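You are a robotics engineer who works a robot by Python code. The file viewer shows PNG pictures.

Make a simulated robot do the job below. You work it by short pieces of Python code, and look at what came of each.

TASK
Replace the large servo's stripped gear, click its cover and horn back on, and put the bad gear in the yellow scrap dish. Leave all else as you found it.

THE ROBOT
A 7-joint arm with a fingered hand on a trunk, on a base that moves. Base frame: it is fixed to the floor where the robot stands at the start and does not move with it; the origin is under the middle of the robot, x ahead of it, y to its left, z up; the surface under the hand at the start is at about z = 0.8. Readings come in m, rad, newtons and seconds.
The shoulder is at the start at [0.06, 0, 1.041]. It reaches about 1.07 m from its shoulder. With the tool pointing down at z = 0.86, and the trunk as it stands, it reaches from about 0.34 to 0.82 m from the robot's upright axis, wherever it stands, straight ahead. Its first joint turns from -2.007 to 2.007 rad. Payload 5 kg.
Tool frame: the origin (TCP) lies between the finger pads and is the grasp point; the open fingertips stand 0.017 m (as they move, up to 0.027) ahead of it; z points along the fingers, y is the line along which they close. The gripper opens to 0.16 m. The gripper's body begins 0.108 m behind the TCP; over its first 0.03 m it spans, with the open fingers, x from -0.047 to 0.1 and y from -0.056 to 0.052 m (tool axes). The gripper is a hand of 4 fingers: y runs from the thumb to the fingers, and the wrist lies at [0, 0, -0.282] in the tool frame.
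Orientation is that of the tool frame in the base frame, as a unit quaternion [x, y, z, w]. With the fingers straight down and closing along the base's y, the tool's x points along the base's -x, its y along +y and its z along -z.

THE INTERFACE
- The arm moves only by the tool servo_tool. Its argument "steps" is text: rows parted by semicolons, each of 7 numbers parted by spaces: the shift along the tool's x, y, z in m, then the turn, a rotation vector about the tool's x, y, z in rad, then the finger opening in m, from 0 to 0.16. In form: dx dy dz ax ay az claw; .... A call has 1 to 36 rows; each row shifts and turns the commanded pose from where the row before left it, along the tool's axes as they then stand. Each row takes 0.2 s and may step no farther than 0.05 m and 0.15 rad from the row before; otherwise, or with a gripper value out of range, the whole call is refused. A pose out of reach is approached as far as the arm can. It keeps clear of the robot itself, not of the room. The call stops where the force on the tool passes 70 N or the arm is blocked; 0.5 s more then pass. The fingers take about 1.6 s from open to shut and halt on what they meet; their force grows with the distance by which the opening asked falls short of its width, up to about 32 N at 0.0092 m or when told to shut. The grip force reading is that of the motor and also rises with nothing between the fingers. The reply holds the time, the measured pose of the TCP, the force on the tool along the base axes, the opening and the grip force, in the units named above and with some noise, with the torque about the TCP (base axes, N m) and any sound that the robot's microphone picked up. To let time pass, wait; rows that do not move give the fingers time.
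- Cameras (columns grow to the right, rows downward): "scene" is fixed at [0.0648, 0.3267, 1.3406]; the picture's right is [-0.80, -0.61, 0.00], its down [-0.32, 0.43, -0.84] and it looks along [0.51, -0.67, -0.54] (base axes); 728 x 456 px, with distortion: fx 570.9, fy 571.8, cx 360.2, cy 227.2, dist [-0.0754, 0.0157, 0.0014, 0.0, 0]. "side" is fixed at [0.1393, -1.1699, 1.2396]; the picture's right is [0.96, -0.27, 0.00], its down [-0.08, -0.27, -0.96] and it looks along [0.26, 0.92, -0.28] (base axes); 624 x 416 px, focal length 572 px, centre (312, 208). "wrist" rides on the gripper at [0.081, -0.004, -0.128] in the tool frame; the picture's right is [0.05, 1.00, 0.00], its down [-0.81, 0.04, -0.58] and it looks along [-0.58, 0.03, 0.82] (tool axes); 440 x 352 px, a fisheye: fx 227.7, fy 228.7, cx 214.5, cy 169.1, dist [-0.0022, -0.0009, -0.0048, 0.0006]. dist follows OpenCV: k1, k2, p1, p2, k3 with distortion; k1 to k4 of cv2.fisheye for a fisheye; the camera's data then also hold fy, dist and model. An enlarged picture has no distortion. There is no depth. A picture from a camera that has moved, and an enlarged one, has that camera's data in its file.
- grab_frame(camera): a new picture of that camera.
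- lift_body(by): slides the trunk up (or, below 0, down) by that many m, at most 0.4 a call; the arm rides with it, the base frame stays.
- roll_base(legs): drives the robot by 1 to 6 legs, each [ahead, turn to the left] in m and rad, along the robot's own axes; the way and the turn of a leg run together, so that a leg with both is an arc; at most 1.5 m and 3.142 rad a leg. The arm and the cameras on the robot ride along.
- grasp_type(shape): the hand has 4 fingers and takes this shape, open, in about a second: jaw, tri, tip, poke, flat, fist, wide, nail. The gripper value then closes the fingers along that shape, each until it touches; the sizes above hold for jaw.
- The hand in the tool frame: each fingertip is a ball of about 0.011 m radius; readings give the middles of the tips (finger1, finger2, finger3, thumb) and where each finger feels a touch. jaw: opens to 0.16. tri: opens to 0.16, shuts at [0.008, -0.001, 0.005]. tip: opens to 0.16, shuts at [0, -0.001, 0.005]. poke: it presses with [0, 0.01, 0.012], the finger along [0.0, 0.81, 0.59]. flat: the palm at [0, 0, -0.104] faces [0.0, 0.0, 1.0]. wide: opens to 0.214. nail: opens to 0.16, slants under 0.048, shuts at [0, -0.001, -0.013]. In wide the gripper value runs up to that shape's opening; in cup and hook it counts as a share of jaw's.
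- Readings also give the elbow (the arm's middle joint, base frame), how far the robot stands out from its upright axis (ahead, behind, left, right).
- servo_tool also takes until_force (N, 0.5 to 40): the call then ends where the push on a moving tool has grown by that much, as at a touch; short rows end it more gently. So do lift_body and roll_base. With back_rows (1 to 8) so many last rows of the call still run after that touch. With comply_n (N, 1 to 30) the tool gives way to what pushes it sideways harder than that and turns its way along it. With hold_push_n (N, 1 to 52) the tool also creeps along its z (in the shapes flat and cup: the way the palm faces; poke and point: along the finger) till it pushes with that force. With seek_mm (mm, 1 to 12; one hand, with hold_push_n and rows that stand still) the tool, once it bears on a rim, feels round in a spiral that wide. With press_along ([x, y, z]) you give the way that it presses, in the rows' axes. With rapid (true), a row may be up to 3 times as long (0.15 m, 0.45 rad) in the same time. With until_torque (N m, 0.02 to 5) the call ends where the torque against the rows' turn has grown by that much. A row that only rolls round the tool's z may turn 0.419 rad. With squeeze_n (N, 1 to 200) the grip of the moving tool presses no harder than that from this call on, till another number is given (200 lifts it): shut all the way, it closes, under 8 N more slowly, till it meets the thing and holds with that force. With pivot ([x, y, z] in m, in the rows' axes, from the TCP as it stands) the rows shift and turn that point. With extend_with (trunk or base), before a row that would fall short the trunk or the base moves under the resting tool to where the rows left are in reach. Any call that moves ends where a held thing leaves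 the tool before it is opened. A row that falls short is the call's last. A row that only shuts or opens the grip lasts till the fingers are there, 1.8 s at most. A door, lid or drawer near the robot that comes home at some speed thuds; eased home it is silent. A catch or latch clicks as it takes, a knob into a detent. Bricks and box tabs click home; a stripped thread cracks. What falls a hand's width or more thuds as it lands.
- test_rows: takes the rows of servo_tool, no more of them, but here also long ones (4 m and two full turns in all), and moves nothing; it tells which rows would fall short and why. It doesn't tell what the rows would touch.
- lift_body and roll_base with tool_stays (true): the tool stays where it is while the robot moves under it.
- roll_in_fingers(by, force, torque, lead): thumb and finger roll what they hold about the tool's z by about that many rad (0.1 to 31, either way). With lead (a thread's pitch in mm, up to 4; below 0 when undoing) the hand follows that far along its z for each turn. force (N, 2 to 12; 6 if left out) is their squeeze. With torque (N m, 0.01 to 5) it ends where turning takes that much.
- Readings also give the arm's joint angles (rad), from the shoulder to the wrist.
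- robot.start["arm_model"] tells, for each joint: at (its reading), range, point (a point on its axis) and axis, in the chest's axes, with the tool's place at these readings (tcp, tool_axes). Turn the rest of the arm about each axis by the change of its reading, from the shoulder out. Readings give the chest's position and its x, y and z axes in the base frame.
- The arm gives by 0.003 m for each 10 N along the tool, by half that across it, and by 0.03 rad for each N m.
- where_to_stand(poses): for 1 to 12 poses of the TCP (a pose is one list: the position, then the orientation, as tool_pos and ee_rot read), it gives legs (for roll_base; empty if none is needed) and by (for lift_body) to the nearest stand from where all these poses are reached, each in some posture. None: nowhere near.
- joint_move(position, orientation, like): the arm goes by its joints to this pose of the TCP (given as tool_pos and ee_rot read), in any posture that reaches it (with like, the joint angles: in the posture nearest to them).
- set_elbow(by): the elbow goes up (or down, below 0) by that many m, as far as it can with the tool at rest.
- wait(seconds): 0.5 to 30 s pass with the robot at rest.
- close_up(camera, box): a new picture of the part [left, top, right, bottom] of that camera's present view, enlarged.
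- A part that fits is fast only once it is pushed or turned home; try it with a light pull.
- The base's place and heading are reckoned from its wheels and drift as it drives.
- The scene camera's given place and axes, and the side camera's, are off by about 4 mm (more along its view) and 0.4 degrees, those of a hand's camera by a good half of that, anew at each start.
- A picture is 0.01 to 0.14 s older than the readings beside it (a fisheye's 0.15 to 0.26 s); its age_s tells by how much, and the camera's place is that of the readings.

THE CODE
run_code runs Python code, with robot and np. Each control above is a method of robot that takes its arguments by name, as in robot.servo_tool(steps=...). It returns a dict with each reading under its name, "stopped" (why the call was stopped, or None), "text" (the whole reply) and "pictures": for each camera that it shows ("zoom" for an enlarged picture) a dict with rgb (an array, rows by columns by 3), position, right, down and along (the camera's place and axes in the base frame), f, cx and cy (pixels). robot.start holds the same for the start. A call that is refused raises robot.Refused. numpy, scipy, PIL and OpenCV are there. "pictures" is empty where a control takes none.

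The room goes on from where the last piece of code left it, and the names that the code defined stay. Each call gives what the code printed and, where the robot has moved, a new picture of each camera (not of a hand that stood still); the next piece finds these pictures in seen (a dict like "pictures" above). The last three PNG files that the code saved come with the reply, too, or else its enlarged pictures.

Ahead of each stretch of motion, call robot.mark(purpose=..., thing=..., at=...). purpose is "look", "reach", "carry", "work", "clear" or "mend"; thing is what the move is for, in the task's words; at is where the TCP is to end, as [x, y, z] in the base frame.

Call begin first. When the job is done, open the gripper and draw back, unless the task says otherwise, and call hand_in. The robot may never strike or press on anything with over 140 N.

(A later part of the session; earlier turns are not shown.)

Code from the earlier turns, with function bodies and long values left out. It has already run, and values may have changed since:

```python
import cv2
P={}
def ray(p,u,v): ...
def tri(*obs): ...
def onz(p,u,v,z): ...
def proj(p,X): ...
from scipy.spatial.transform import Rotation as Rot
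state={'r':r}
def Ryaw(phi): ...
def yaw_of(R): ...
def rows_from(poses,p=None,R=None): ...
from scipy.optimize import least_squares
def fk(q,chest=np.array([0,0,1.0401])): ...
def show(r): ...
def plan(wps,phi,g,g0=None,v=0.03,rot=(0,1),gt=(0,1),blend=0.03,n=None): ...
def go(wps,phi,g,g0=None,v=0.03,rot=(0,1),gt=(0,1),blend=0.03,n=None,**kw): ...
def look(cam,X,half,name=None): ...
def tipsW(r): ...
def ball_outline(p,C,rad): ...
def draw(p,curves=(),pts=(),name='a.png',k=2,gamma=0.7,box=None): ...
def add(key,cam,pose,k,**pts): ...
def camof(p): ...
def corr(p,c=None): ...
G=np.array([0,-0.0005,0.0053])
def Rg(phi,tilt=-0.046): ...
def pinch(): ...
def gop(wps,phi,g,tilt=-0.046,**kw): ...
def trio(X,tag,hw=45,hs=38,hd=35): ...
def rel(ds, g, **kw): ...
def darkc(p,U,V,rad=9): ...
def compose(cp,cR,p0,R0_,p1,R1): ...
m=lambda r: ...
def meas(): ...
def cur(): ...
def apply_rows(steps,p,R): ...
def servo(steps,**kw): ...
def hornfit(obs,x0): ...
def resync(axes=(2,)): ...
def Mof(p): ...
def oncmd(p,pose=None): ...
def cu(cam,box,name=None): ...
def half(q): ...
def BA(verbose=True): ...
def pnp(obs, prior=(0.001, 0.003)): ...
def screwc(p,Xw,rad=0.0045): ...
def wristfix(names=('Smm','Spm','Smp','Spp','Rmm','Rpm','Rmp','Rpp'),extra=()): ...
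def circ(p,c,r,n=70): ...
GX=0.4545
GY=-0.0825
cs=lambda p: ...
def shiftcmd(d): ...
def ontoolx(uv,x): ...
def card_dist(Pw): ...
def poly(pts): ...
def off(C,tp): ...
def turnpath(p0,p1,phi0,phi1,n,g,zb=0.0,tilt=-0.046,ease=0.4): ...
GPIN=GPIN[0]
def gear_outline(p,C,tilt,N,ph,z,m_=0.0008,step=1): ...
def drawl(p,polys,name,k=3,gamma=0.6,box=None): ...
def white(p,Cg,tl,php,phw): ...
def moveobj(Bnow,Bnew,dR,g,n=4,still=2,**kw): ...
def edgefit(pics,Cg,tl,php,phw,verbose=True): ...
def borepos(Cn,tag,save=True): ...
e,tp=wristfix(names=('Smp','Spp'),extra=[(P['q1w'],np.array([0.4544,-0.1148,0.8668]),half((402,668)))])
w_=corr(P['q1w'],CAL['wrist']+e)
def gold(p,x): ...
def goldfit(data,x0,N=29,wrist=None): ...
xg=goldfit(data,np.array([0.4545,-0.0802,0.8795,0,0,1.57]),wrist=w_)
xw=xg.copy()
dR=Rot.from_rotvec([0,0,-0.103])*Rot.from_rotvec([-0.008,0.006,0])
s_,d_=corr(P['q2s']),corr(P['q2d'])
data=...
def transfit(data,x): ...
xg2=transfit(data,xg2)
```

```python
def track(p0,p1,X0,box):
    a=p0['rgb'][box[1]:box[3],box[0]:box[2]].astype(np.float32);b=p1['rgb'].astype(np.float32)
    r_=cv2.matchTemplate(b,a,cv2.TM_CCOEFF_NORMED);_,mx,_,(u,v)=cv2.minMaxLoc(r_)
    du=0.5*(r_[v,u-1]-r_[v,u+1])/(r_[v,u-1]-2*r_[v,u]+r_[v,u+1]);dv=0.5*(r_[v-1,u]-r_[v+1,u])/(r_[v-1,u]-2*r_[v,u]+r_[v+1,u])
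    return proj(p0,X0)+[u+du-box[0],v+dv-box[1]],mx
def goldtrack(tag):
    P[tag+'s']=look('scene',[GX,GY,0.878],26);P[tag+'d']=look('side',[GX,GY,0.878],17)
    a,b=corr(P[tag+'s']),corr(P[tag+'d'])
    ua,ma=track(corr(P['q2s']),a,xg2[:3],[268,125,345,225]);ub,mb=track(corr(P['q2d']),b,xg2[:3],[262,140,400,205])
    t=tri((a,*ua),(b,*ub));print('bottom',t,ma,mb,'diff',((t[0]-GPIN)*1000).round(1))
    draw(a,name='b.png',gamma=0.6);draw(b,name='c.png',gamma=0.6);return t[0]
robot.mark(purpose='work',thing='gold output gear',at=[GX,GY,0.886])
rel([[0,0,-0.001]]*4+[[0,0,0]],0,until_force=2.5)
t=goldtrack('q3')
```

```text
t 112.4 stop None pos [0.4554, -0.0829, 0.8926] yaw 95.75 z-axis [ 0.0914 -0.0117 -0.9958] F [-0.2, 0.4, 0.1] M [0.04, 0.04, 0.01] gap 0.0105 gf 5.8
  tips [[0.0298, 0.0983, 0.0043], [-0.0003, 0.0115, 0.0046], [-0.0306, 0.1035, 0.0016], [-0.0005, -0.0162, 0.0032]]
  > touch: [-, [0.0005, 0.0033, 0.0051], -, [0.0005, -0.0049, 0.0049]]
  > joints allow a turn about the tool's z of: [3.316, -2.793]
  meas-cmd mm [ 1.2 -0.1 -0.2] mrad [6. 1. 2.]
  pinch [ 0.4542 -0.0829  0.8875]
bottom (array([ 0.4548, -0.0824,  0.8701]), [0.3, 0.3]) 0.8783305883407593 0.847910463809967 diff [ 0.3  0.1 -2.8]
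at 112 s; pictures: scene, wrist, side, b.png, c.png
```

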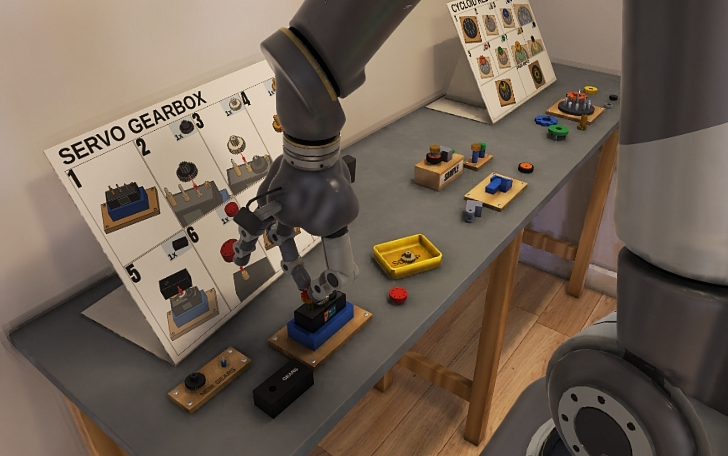

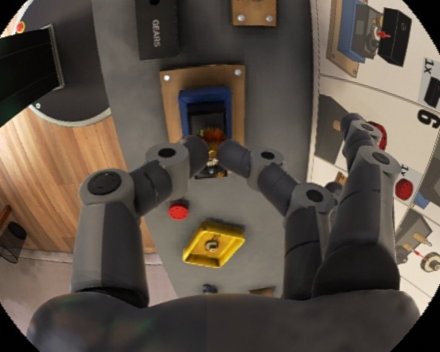

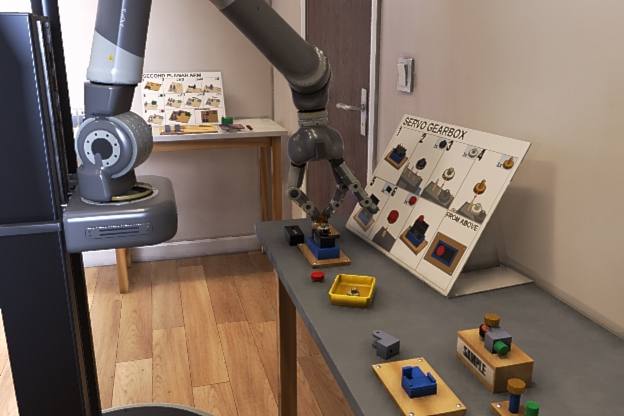

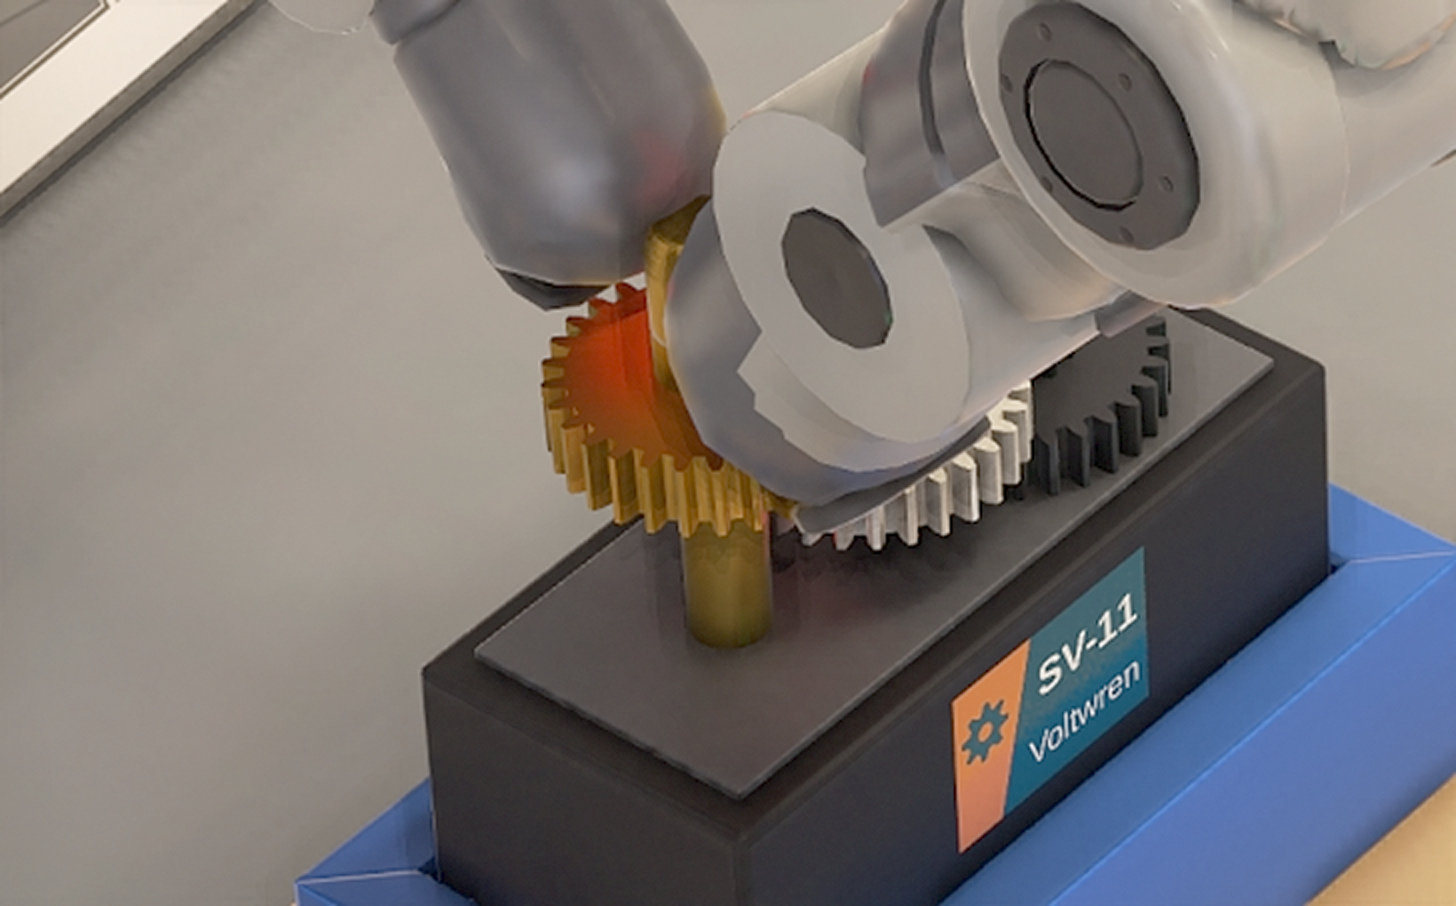

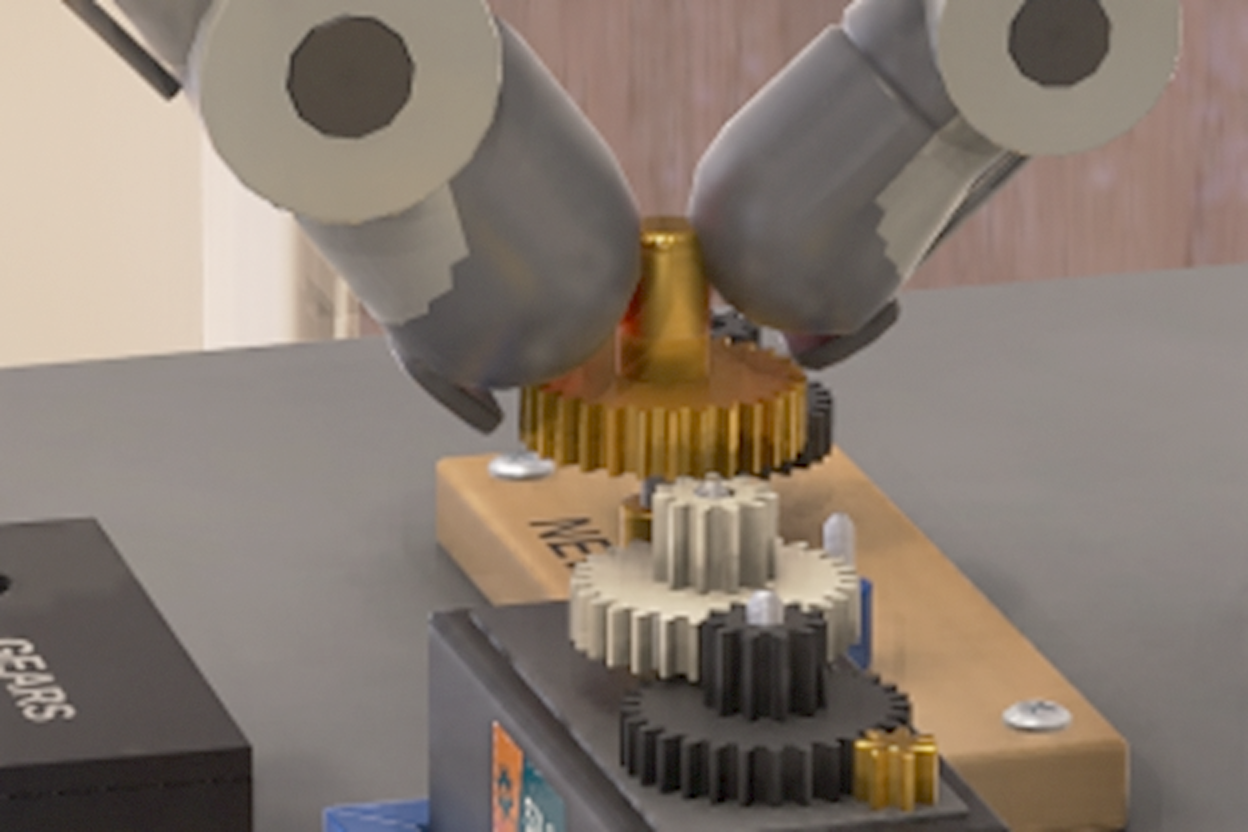

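```python
rel([[0,0,-0.001]]*6+[[0,0,-0.0006]]+[[0,0,0]]*2,0,until_force=3)
t=goldtrack('q4')
```

```text
t 114.4 stop None pos [0.4558, -0.0823, 0.8893] yaw 95.75 z-axis [ 0.0942 -0.0118 -0.9955] F [-0.2, -1.0, 2.3] M [-0.01, 0.01, 0.0] gap 0.0084 gf 6.2
  tips [[0.03, 0.0945, 0.005], [-0.0003, 0.0115, 0.0046], [-0.0306, 0.1035, 0.0016], [-0.0006, -0.0159, 0.0026]]
  > mean force: [-0.05, -0.72, 2.91]
  > touch: [-, [0.0003, 0.0035, 0.0053], -, [-0.0006, -0.0041, 0.0048]]
  > joints allow a turn about the tool's z of: [3.316, -2.793]
  meas-cmd mm [1.6 0.5 3.1] mrad [ 6. -2.  2.]
  pinch [ 0.4542 -0.0829  0.8809]
bottom (array([ 0.4552, -0.0824,  0.8648]), [0.3, 0.3]) 0.71756911277771 0.37145060300827026 diff [ 0.7  0.1 -8.1]
at 114 s; pictures: scene, wrist, side, b.png, c.png
```

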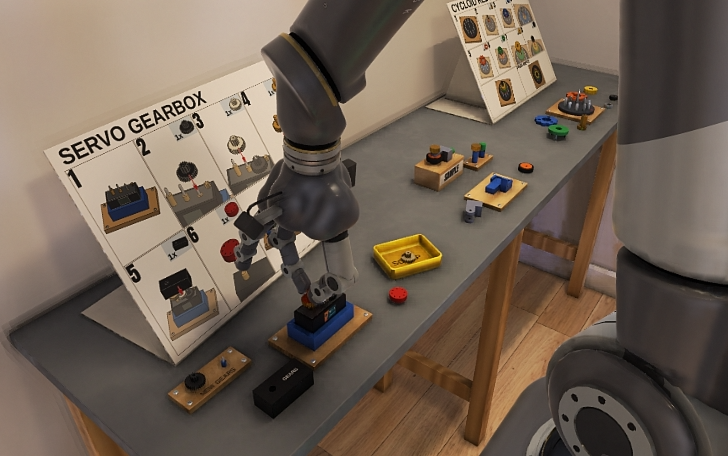

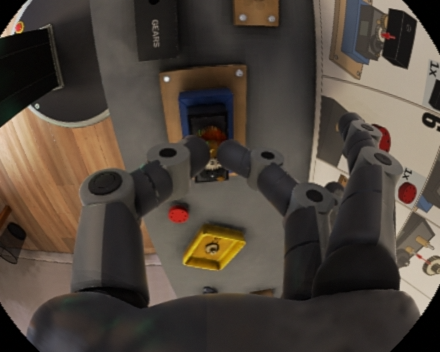

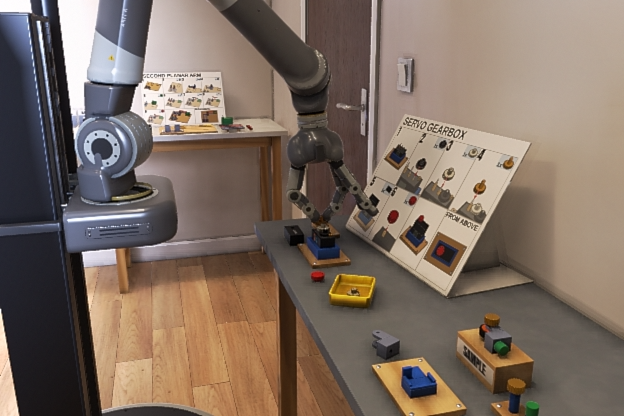

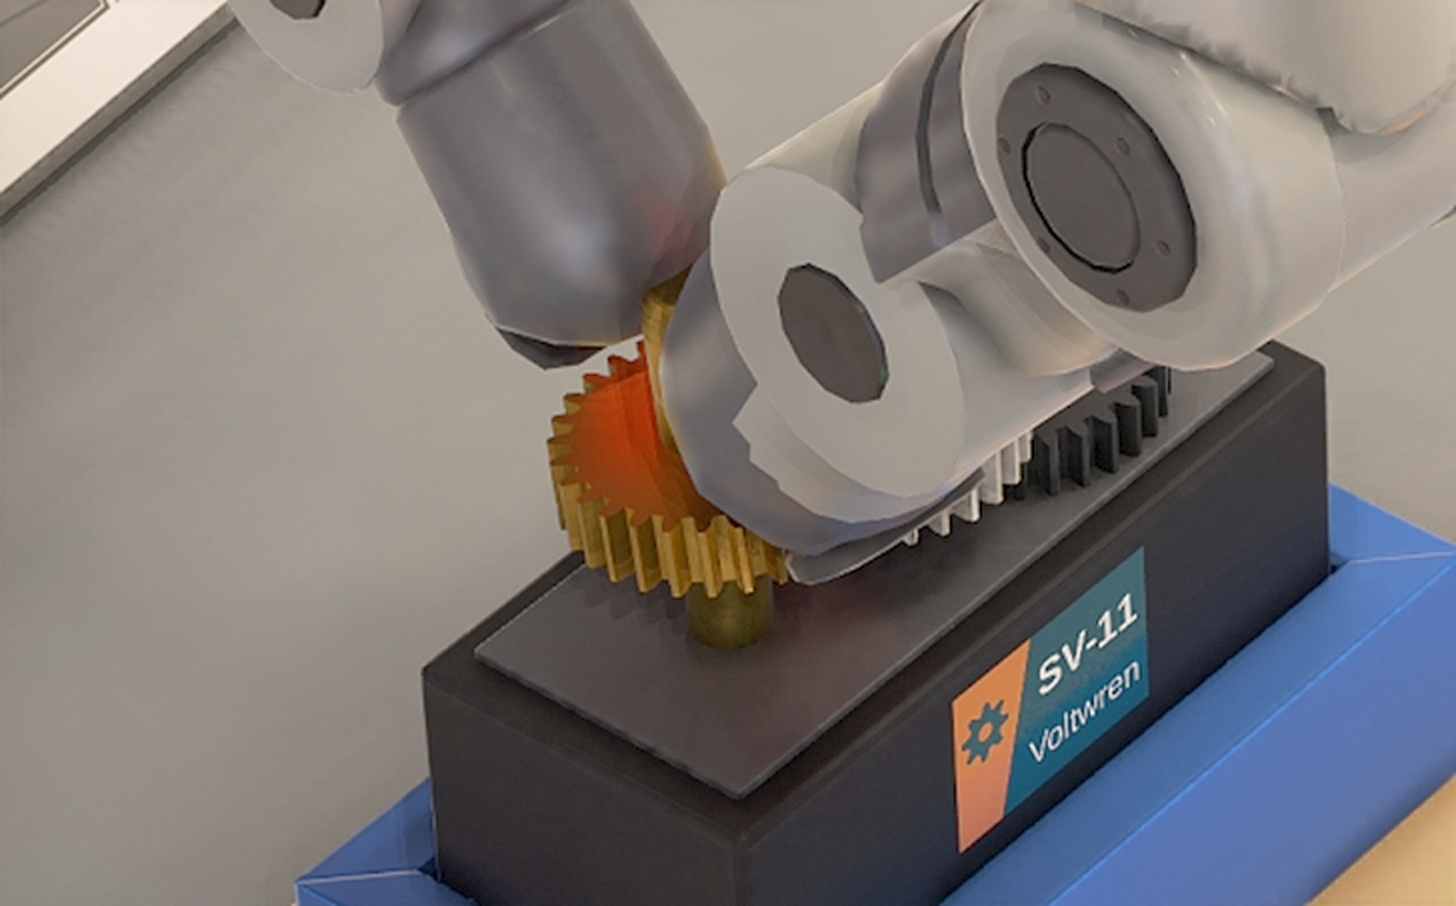

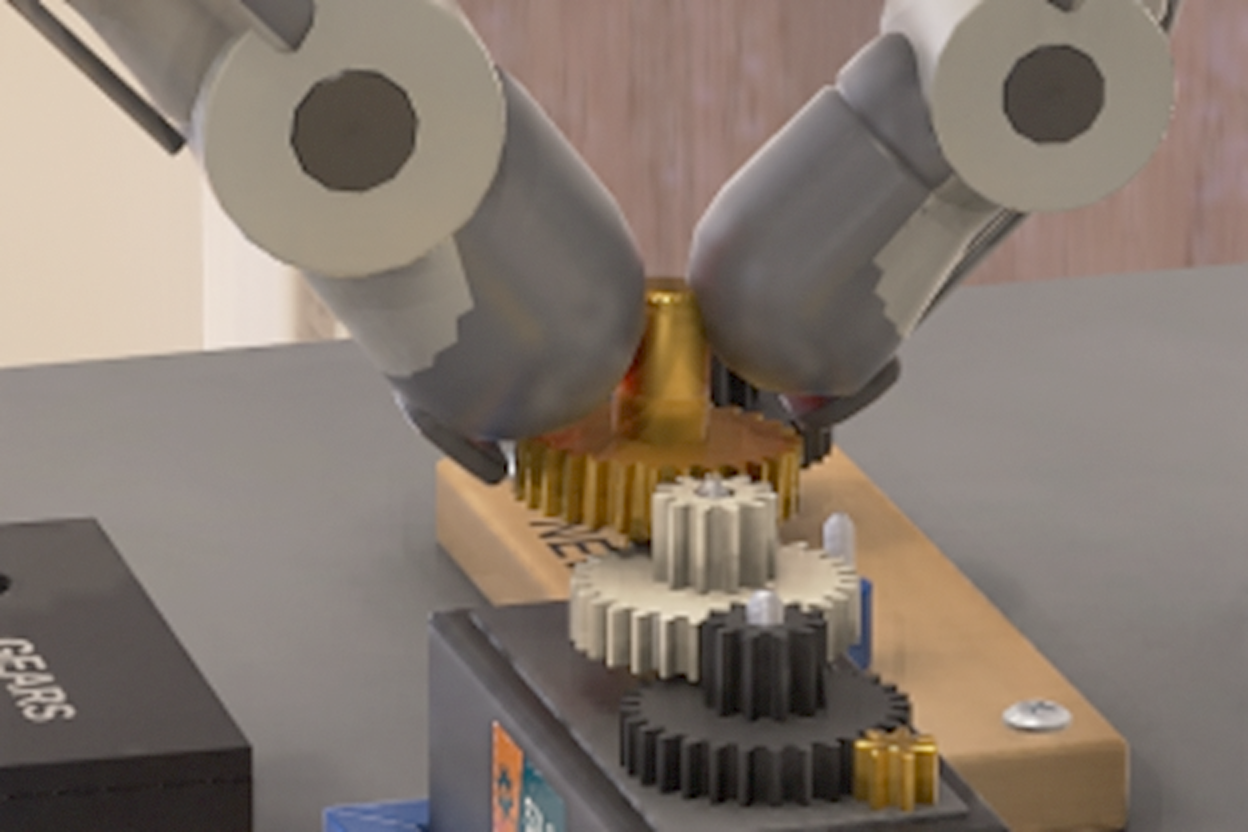

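```python
robot.mark(purpose='clear',thing='gold output gear',at=[0.45,-0.07,0.93])
rel([[0,0,0],[0,0,0.0005],[0,0,0.001],[0,0,0.002]],[0.012,0.015,0.018,0.021])
robot.mark(purpose='reach',thing='servo cover',at=[0.416,0.012,0.823])
gop([[0.4545,-0.083,0.912],[0.445,-0.06,0.935]],90,0.06,g0=0.021,gt=(0.3,1),tilt=-0.035,v=0.02,blend=0.015)
r=robot.grasp_type(shape='jaw');state['r']=r;show(r)
P['k1w']=look('wrist',[0.4545,-0.1,0.862],36);P['k1s']=look('scene',[0.4545,-0.0997,0.864],30);P['k1d']=look('side',[0.4545,-0.0997,0.865],22)
draw(P['k1w'],name='a.png')
p=corr(P['k1s']);draw(p,pts=[proj(p,[0.4547,-0.0828,0.8834]),proj(p,[0.4544,-0.0987,0.8705])],name='b.png')
p=corr(P['k1d']);draw(p,pts=[proj(p,[0.4547,-0.0828,0.8834]),proj(p,[0.4544,-0.0987,0.8705])],name='c.png')
```

```text
t 115.8 stop None pos [0.4557, -0.0823, 0.8912] yaw 95.75 z-axis [ 0.0942 -0.0118 -0.9955] F [-0.1, -0.3, -0.4] M [0.0, -0.01, -0.04] gap 0.0203 gf 0.0
  tips [[0.03, 0.1165, -0.0083], [-0.0004, 0.0209, 0.0052], [-0.0295, 0.1217, -0.012], [-0.0004, -0.0231, 0.0037]]
  > joints allow a turn about the tool's z of: [3.316, -2.793]
  meas-cmd mm [1.5 0.5 1.5] mrad [ 6. -2.  2.]
  pinch [ 0.4542 -0.0829  0.8844]
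t 117.1 stop None pos [0.4468, -0.0603, 0.9412] yaw 90.00 z-axis [ 0.0424  0.     -0.9991] F [0.1, -0.2, 0.2] M [-0.02, 0.0, -0.02] gap 0.0579 gf 0.0
  tips [[0.0304, 0.1177, -0.0084], [0.0002, 0.0402, 0.0052], [-0.0309, 0.1245, -0.0154], [-0.0004, -0.0423, 0.0033]]
  > joints allow a turn about the tool's z of: [3.316, -2.443]
  meas-cmd mm [ 1.5 -0.3  0.9] mrad [-0. -7.  0.]
  pinch [ 0.445 -0.06   0.935]
t 118.0 stop None pos [0.4467, -0.0605, 0.941] yaw 90.16 z-axis [ 0.0382  0.0014 -0.9993] F [-0.4, -0.1, -0.1] M [-0.01, -0.03, 0.0] gap 0.1593 gf 0.1
  tips [[0.0299, 0.0908, 0.0057], [-0.0004, 0.0882, 0.007], [-0.0301, 0.091, 0.0068], [0.0, -0.0901, 0.0046]]
at 118 s; pictures: scene, wrist, side, a.png, b.png, c.png
```

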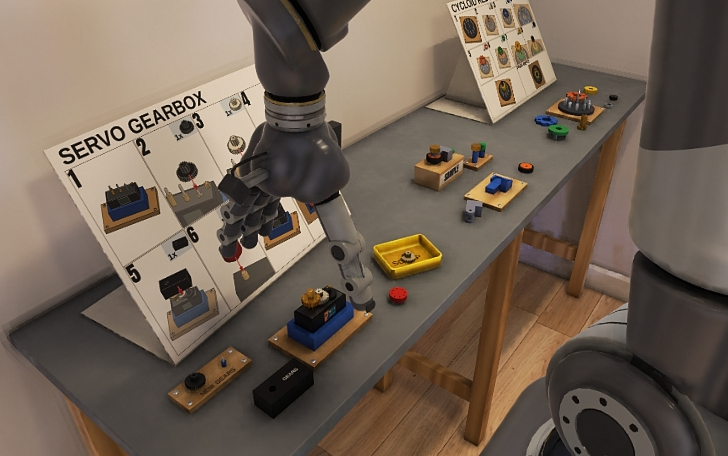

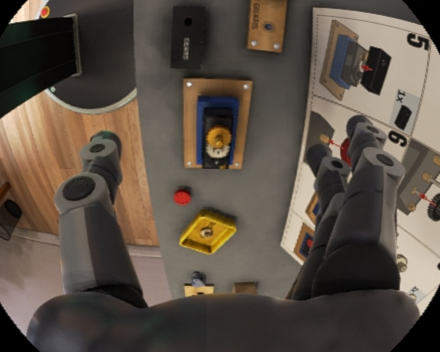

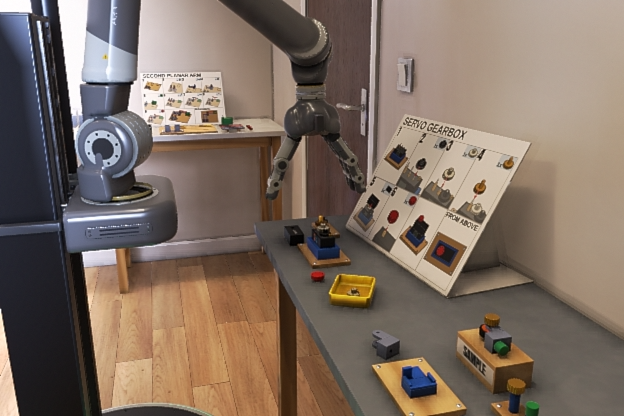

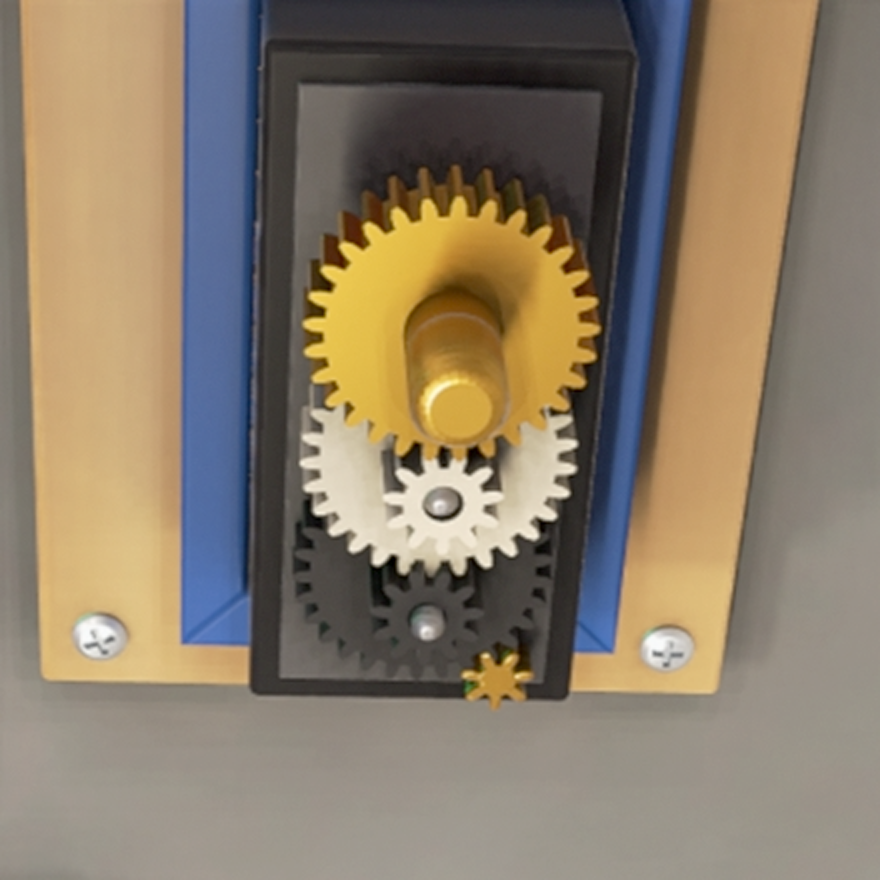

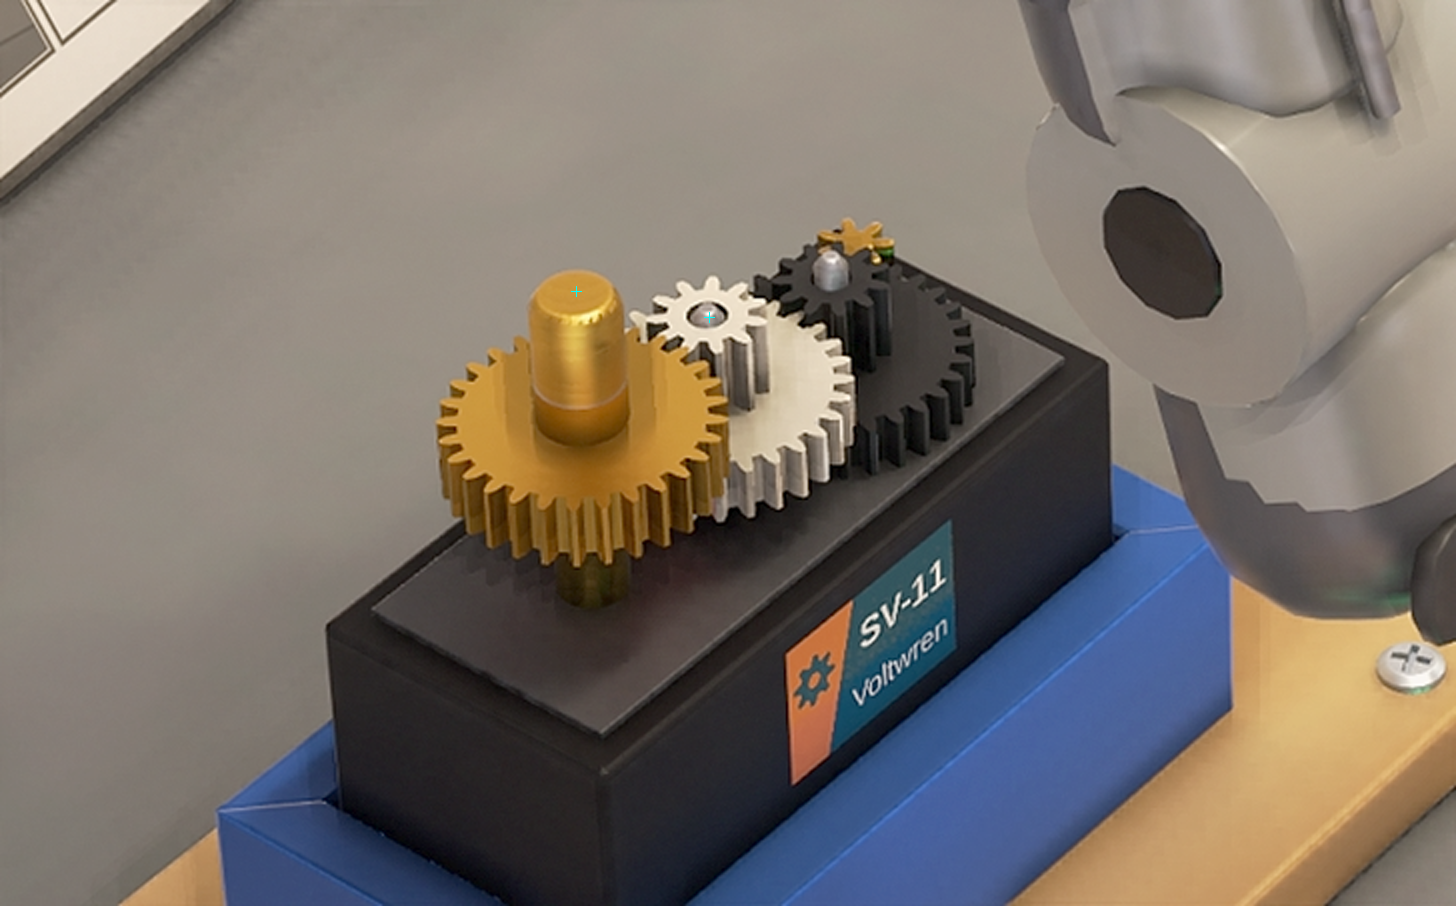

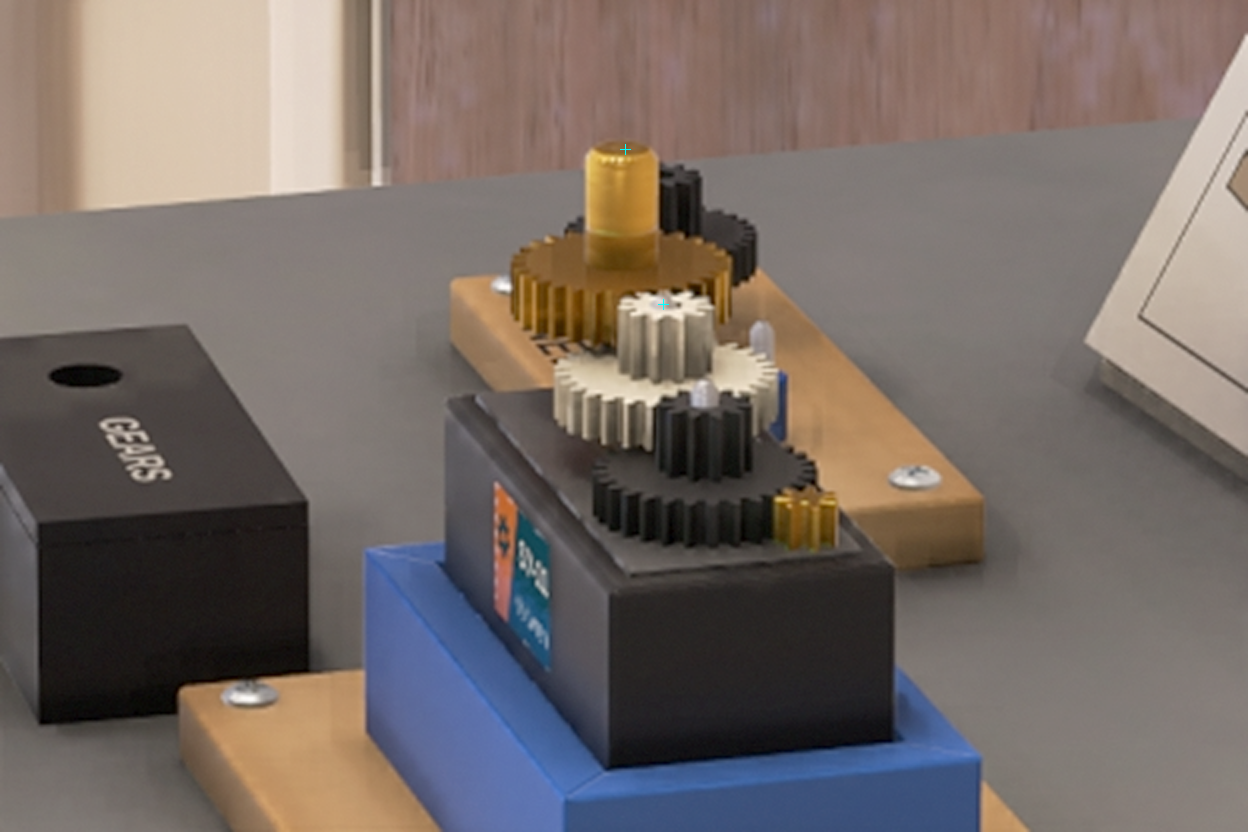

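```python
P['cv_s']=look('scene',[0.418,0.012,0.815],38);P['cv_d']=look('side',[0.418,0.012,0.815],18);P['cv_w']=look('wrist',[0.418,0.008,0.825],40)
draw(P['cv_s'],name='a.png',gamma=0.45);draw(P['cv_d'],name='b.png',gamma=0.5);draw(P['cv_w'],name='c.png',gamma=0.5)
```

```text
at 118 s; pictures: a.png, b.png, c.png
```

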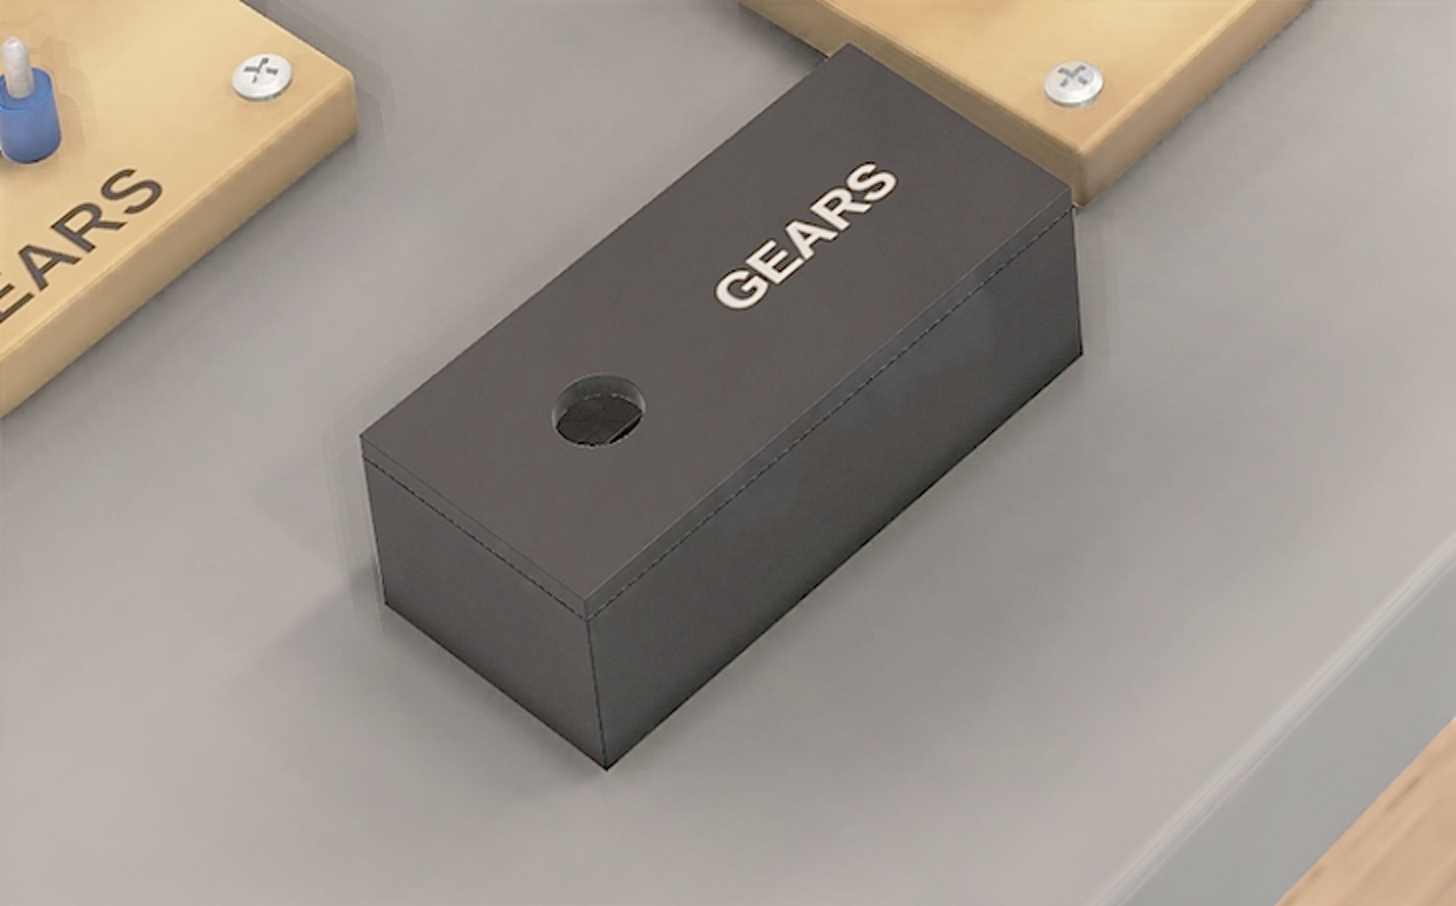

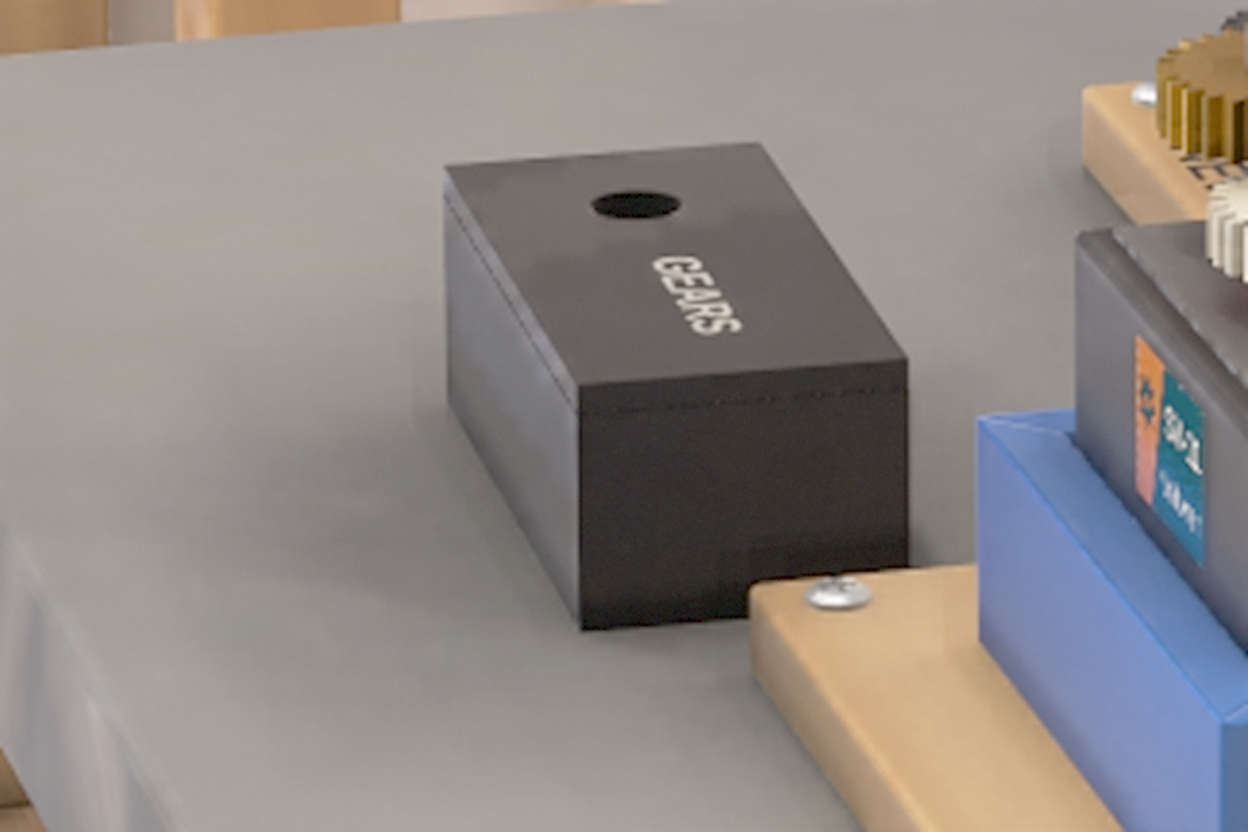

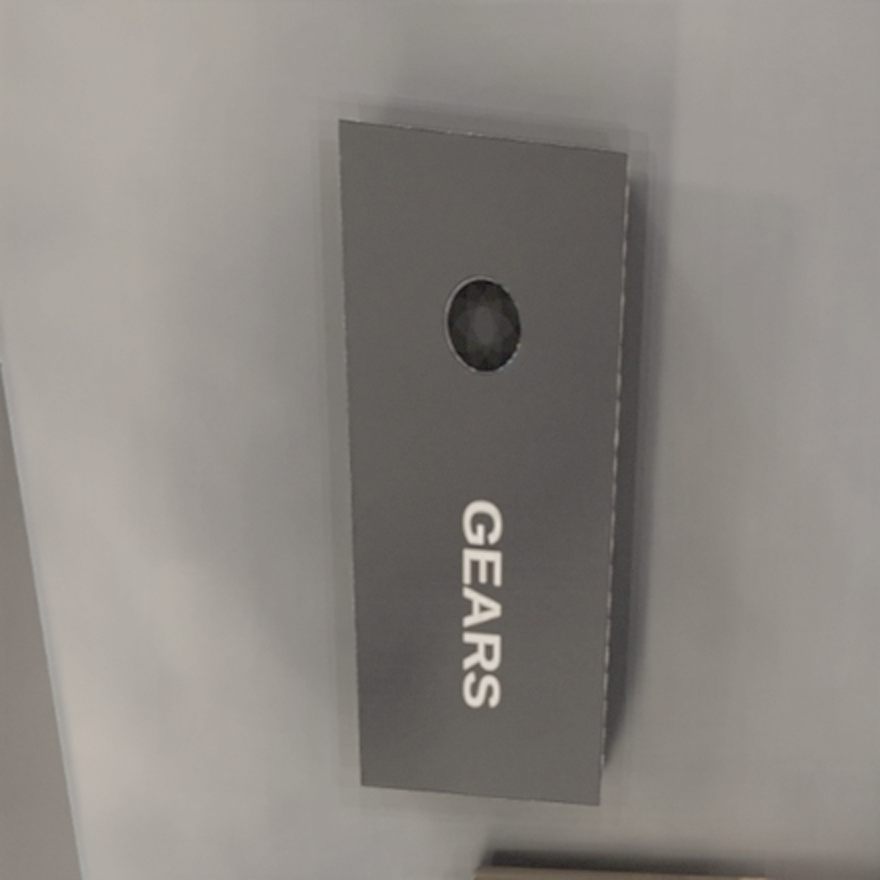

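```python
DIM=np.array([0.016,0.034,0.025])
def cpt(x,lab,dim=None):
    dim=DIM if dim is None else dim
    sx={'p':1,'m':-1}[lab[0]];sy={'p':1,'m':-1}[lab[1]]
    return x[:3]+Rot.from_rotvec(x[3:6]).apply([sx*dim[0],sy*dim[1],-dim[2] if lab[2:]=='b' else 0])
def coverfit(obs,x0,free=False):
    def f(x):return np.concatenate([proj(p,cpt(x,lab,x[6:9] if free else None))-np.array(uv) for p,lab,uv in obs])
    s=least_squares(f,np.r_[x0,DIM] if free else x0,x_scale=([.001]*3+[.03]*3+[.001]*3)[:9 if free else 6],loss='soft_l1');print(s.x.round(4),np.sqrt((s.fun**2).mean()).round(2));return s.x
def ob(key,k,**pts):
    p=corr(P[key]) if isinstance(key,str) else key
    return [(p,l,((U+.5)/k-.5,(V+.5)/k-.5)) for l,(U,V) in pts.items()]
o1=ob('cv_s',2,pp=(360,436),pm=(850,42),mm=(1071,187),mp=(584,598),ppb=(385,603),mpb=(607,770),mmb=(1083,353))+ob('cv_d',2,mp=(445,167),pp=(761,141),mm=(579,386),pm=(907,357),mmb=(581,631))
xc=coverfit(o1,np.array([0.418,0.012,0.825,0,0,0]),True);DIM=xc[6:9].copy();xc=xc[:6]
o0=ob('sc1',1,pp=(198,184),pm=(406,30),mm=(518,84),mp=(313,242),ppb=(207,275),mpb=(318,336),mmb=(519,172))+ob('sd4',2,mp=(457,19),mm=(562,135),pm=(744,120),mmb=(563,276),pmb=(743,260))
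XC0=coverfit(o0,np.array([0.4545,-0.0997,0.876,0,0,0]))
```

```text
[ 0.4189  0.0109  0.8242 -0.0041 -0.0019 -0.0361  0.016   0.0341  0.0249] 0.53
[ 4.544e-01 -9.970e-02  8.758e-01  2.100e-03  1.500e-03 -7.000e-04] 0.73
at 118 s; pictures: none, as the robot has not moved
```

```python
e,tp=wristfix();shiftcmd(tp-pinch())
Q=Rg(92.07,-0.035);tg=np.array([xc[0],xc[1]-0.0016])
robot.mark(purpose='reach',thing='servo cover',at=[*tg,0.822])
poses=plan([np.array(w)-Q.apply(G) for w in ([*tg,0.905],[*tg,0.8175])],Q,0.043,g0=0.16,gt=(0,0.25),v=0.018,blend=0.03)
servo(rows_from(poses+[poses[-1]]*2))
P['cw1']=look('wrist',[*tg,0.82],75);draw(P['cw1'],name='a.png',gamma=0.6)
p=corr(P['cw1']);print({l:(proj(p,cpt(xc,l))*2+.5).round(0) for l in('pp','pm','mm','mp')})
P['cs1']=look('scene',[*tg,0.82],45,'b.png')
```

```text
['Smm', 'Spm', 'Smp', 'Spp', 'Rmm', 'Rpm']
pnp [ 0.8  0.   2.   0.3 -0.3  5.2] res [ 0.6  0.  -0.7  0.  -0.2 -0.2  0.2 -0.3 -0.4  0.4  0.5  0.1]
true pinch [ 0.4459 -0.0611  0.9334] minus cmd mm [ 0.9 -1.1 -1.6] rot mrad [ 0.5 -2.7 -4.4]
t 121.1 stop None pos [0.4186, 0.0101, 0.8261] yaw 92.19 z-axis [ 0.0353 -0.0021 -0.9994] F [0.1, -0.2, 0.1] M [-0.03, 0.02, -0.02] gap 0.0433 gf 0.0
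  tips [[0.0304, 0.0315, 0.0057], [-0.0009, 0.0319, 0.0057], [-0.0294, 0.0319, 0.0056], [0.0, -0.035, 0.0041]]
  > mean force: [0.44, -0.12, 0.03]
  > joints allow a turn about the tool's z of: [3.142, -3.665]
  meas-cmd mm [-0.6  0.8  3.3] mrad [-1. -0. -2.]
{'pp': array([598., 214.]), 'pm': array([538., 678.]), 'mm': array([313., 673.]), 'mp': array([307., 202.])}
at 121 s; pictures: scene, wrist, side, a.png, b.png
```

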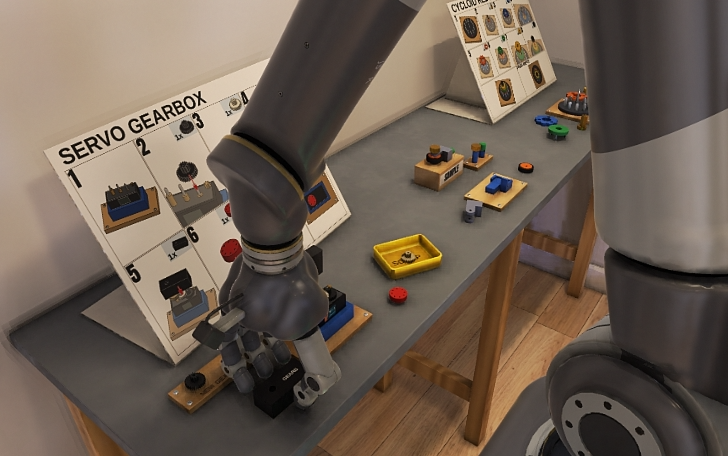

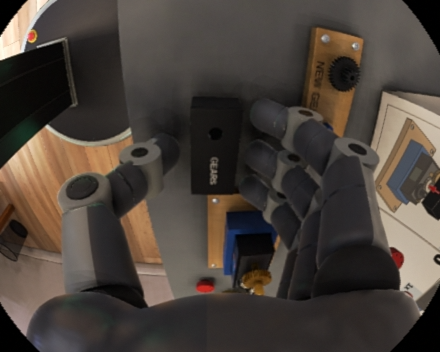

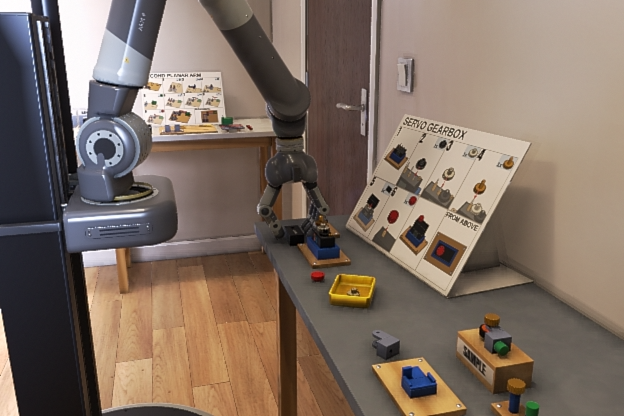

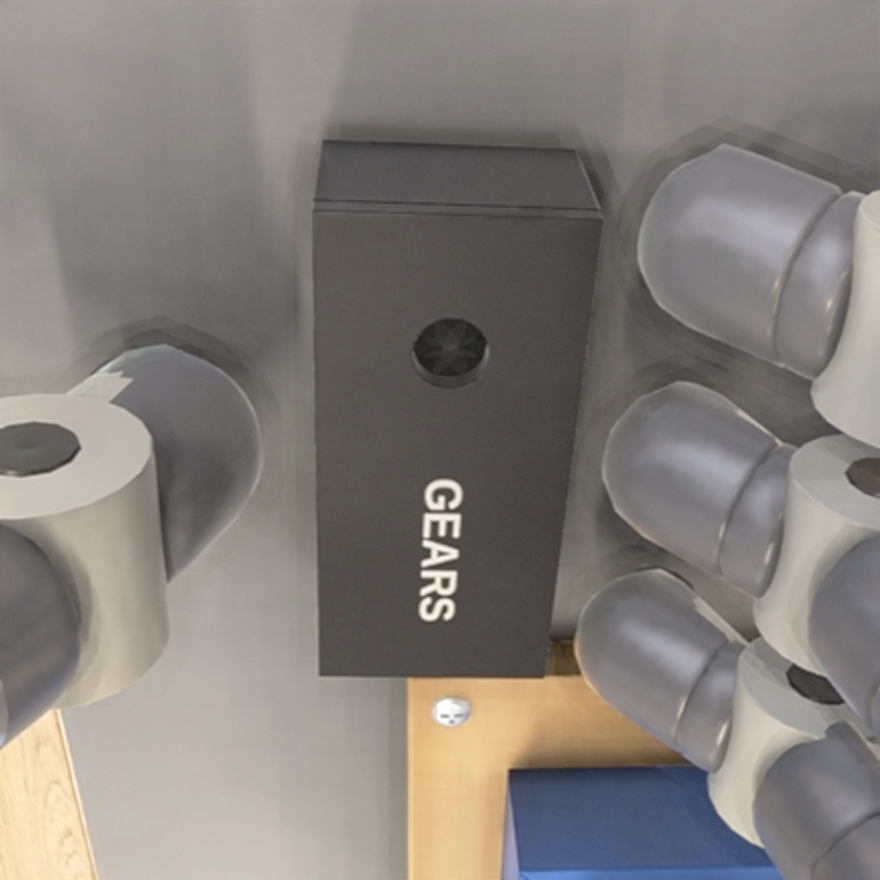

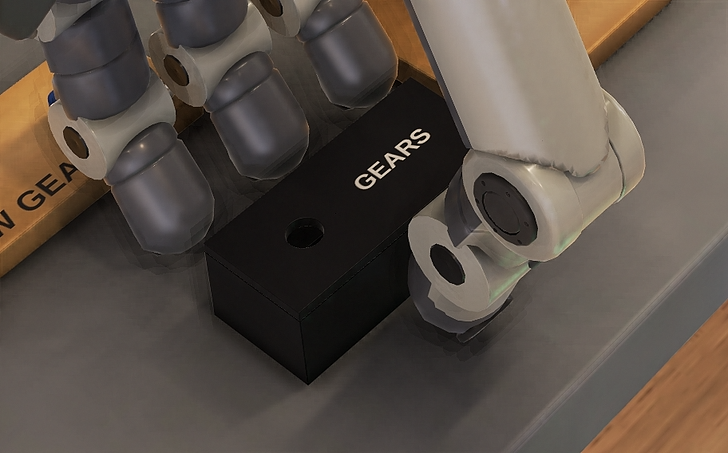

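```python
ex=[(P['cw1'],cpt(xc,l),half(q)) for l,q in dict(pp=(602,220),pm=(545,678),mm=(319,675),mp=(313,211),ppb=(576,150),mpb=(322,140)).items()]
e,tp=wristfix(names=('Smp','Rmp','Rpp'),extra=ex);print(off(xc,tp));shiftcmd(tp-pinch())
rel([[0.0002,0,min(0,0.817-tp[2])],[0,0,0],[0,0,0],[0,0,0],[0,0,0]],[0.038,0.034,0,0,0],squeeze_n=20)
P['cw2']=look('wrist',[*tg,0.82],75);draw(P['cw2'],name='a.png',gamma=0.6);P['cs2']=look('scene',[*tg,0.82],45,'b.png')
```

```text
['Smp', 'Rmp', 'Rpp']
pnp [-1.  -0.3 -1.1  0.9  1.5  7.1] res [ 0.6 -0.3  0.1  0.7  0.5  0.1 -0.3 -0.4 -0.8  0.5  0.3  0.7 -0.3 -0.7
 -1.1 -0.4  0.3 -0. ]
true pinch [0.4182 0.0103 0.8182] minus cmd mm [-0.7  1.   0.7] rot mrad [ 1.2 -5.3 -4.8]
[0.6 0.7 0. ]
t 122.5 stop None pos [0.4186, 0.0097, 0.8254] yaw 92.19 z-axis [ 3.680e-02 -7.000e-04 -9.993e-01] F [-0.2, -0.7, -0.1] M [-0.01, 0.0, 0.01] gap 0.0299 gf 20.0
  tips [[0.0306, 0.0255, 0.0062], [0.0003, 0.0248, 0.0055], [-0.0308, 0.0251, 0.0065], [0.0001, -0.0255, 0.0032]]
  > mean force: [-0.01, 0.13, 0.24]
  > touch: [[0.0301, 0.0185, 0.0048], [-0.0002, 0.0173, 0.0064], [-0.03, 0.0164, 0.006], [0.0006, -0.0145, 0.0026]]
  > joints allow a turn about the tool's z of: [3.142, -3.665]
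  meas-cmd mm [-0.1 -0.6  3.1] mrad [ 1. -2. -2.]
  pinch [0.4184 0.0103 0.817 ]
at 123 s; pictures: scene, wrist, side, a.png, b.png
```

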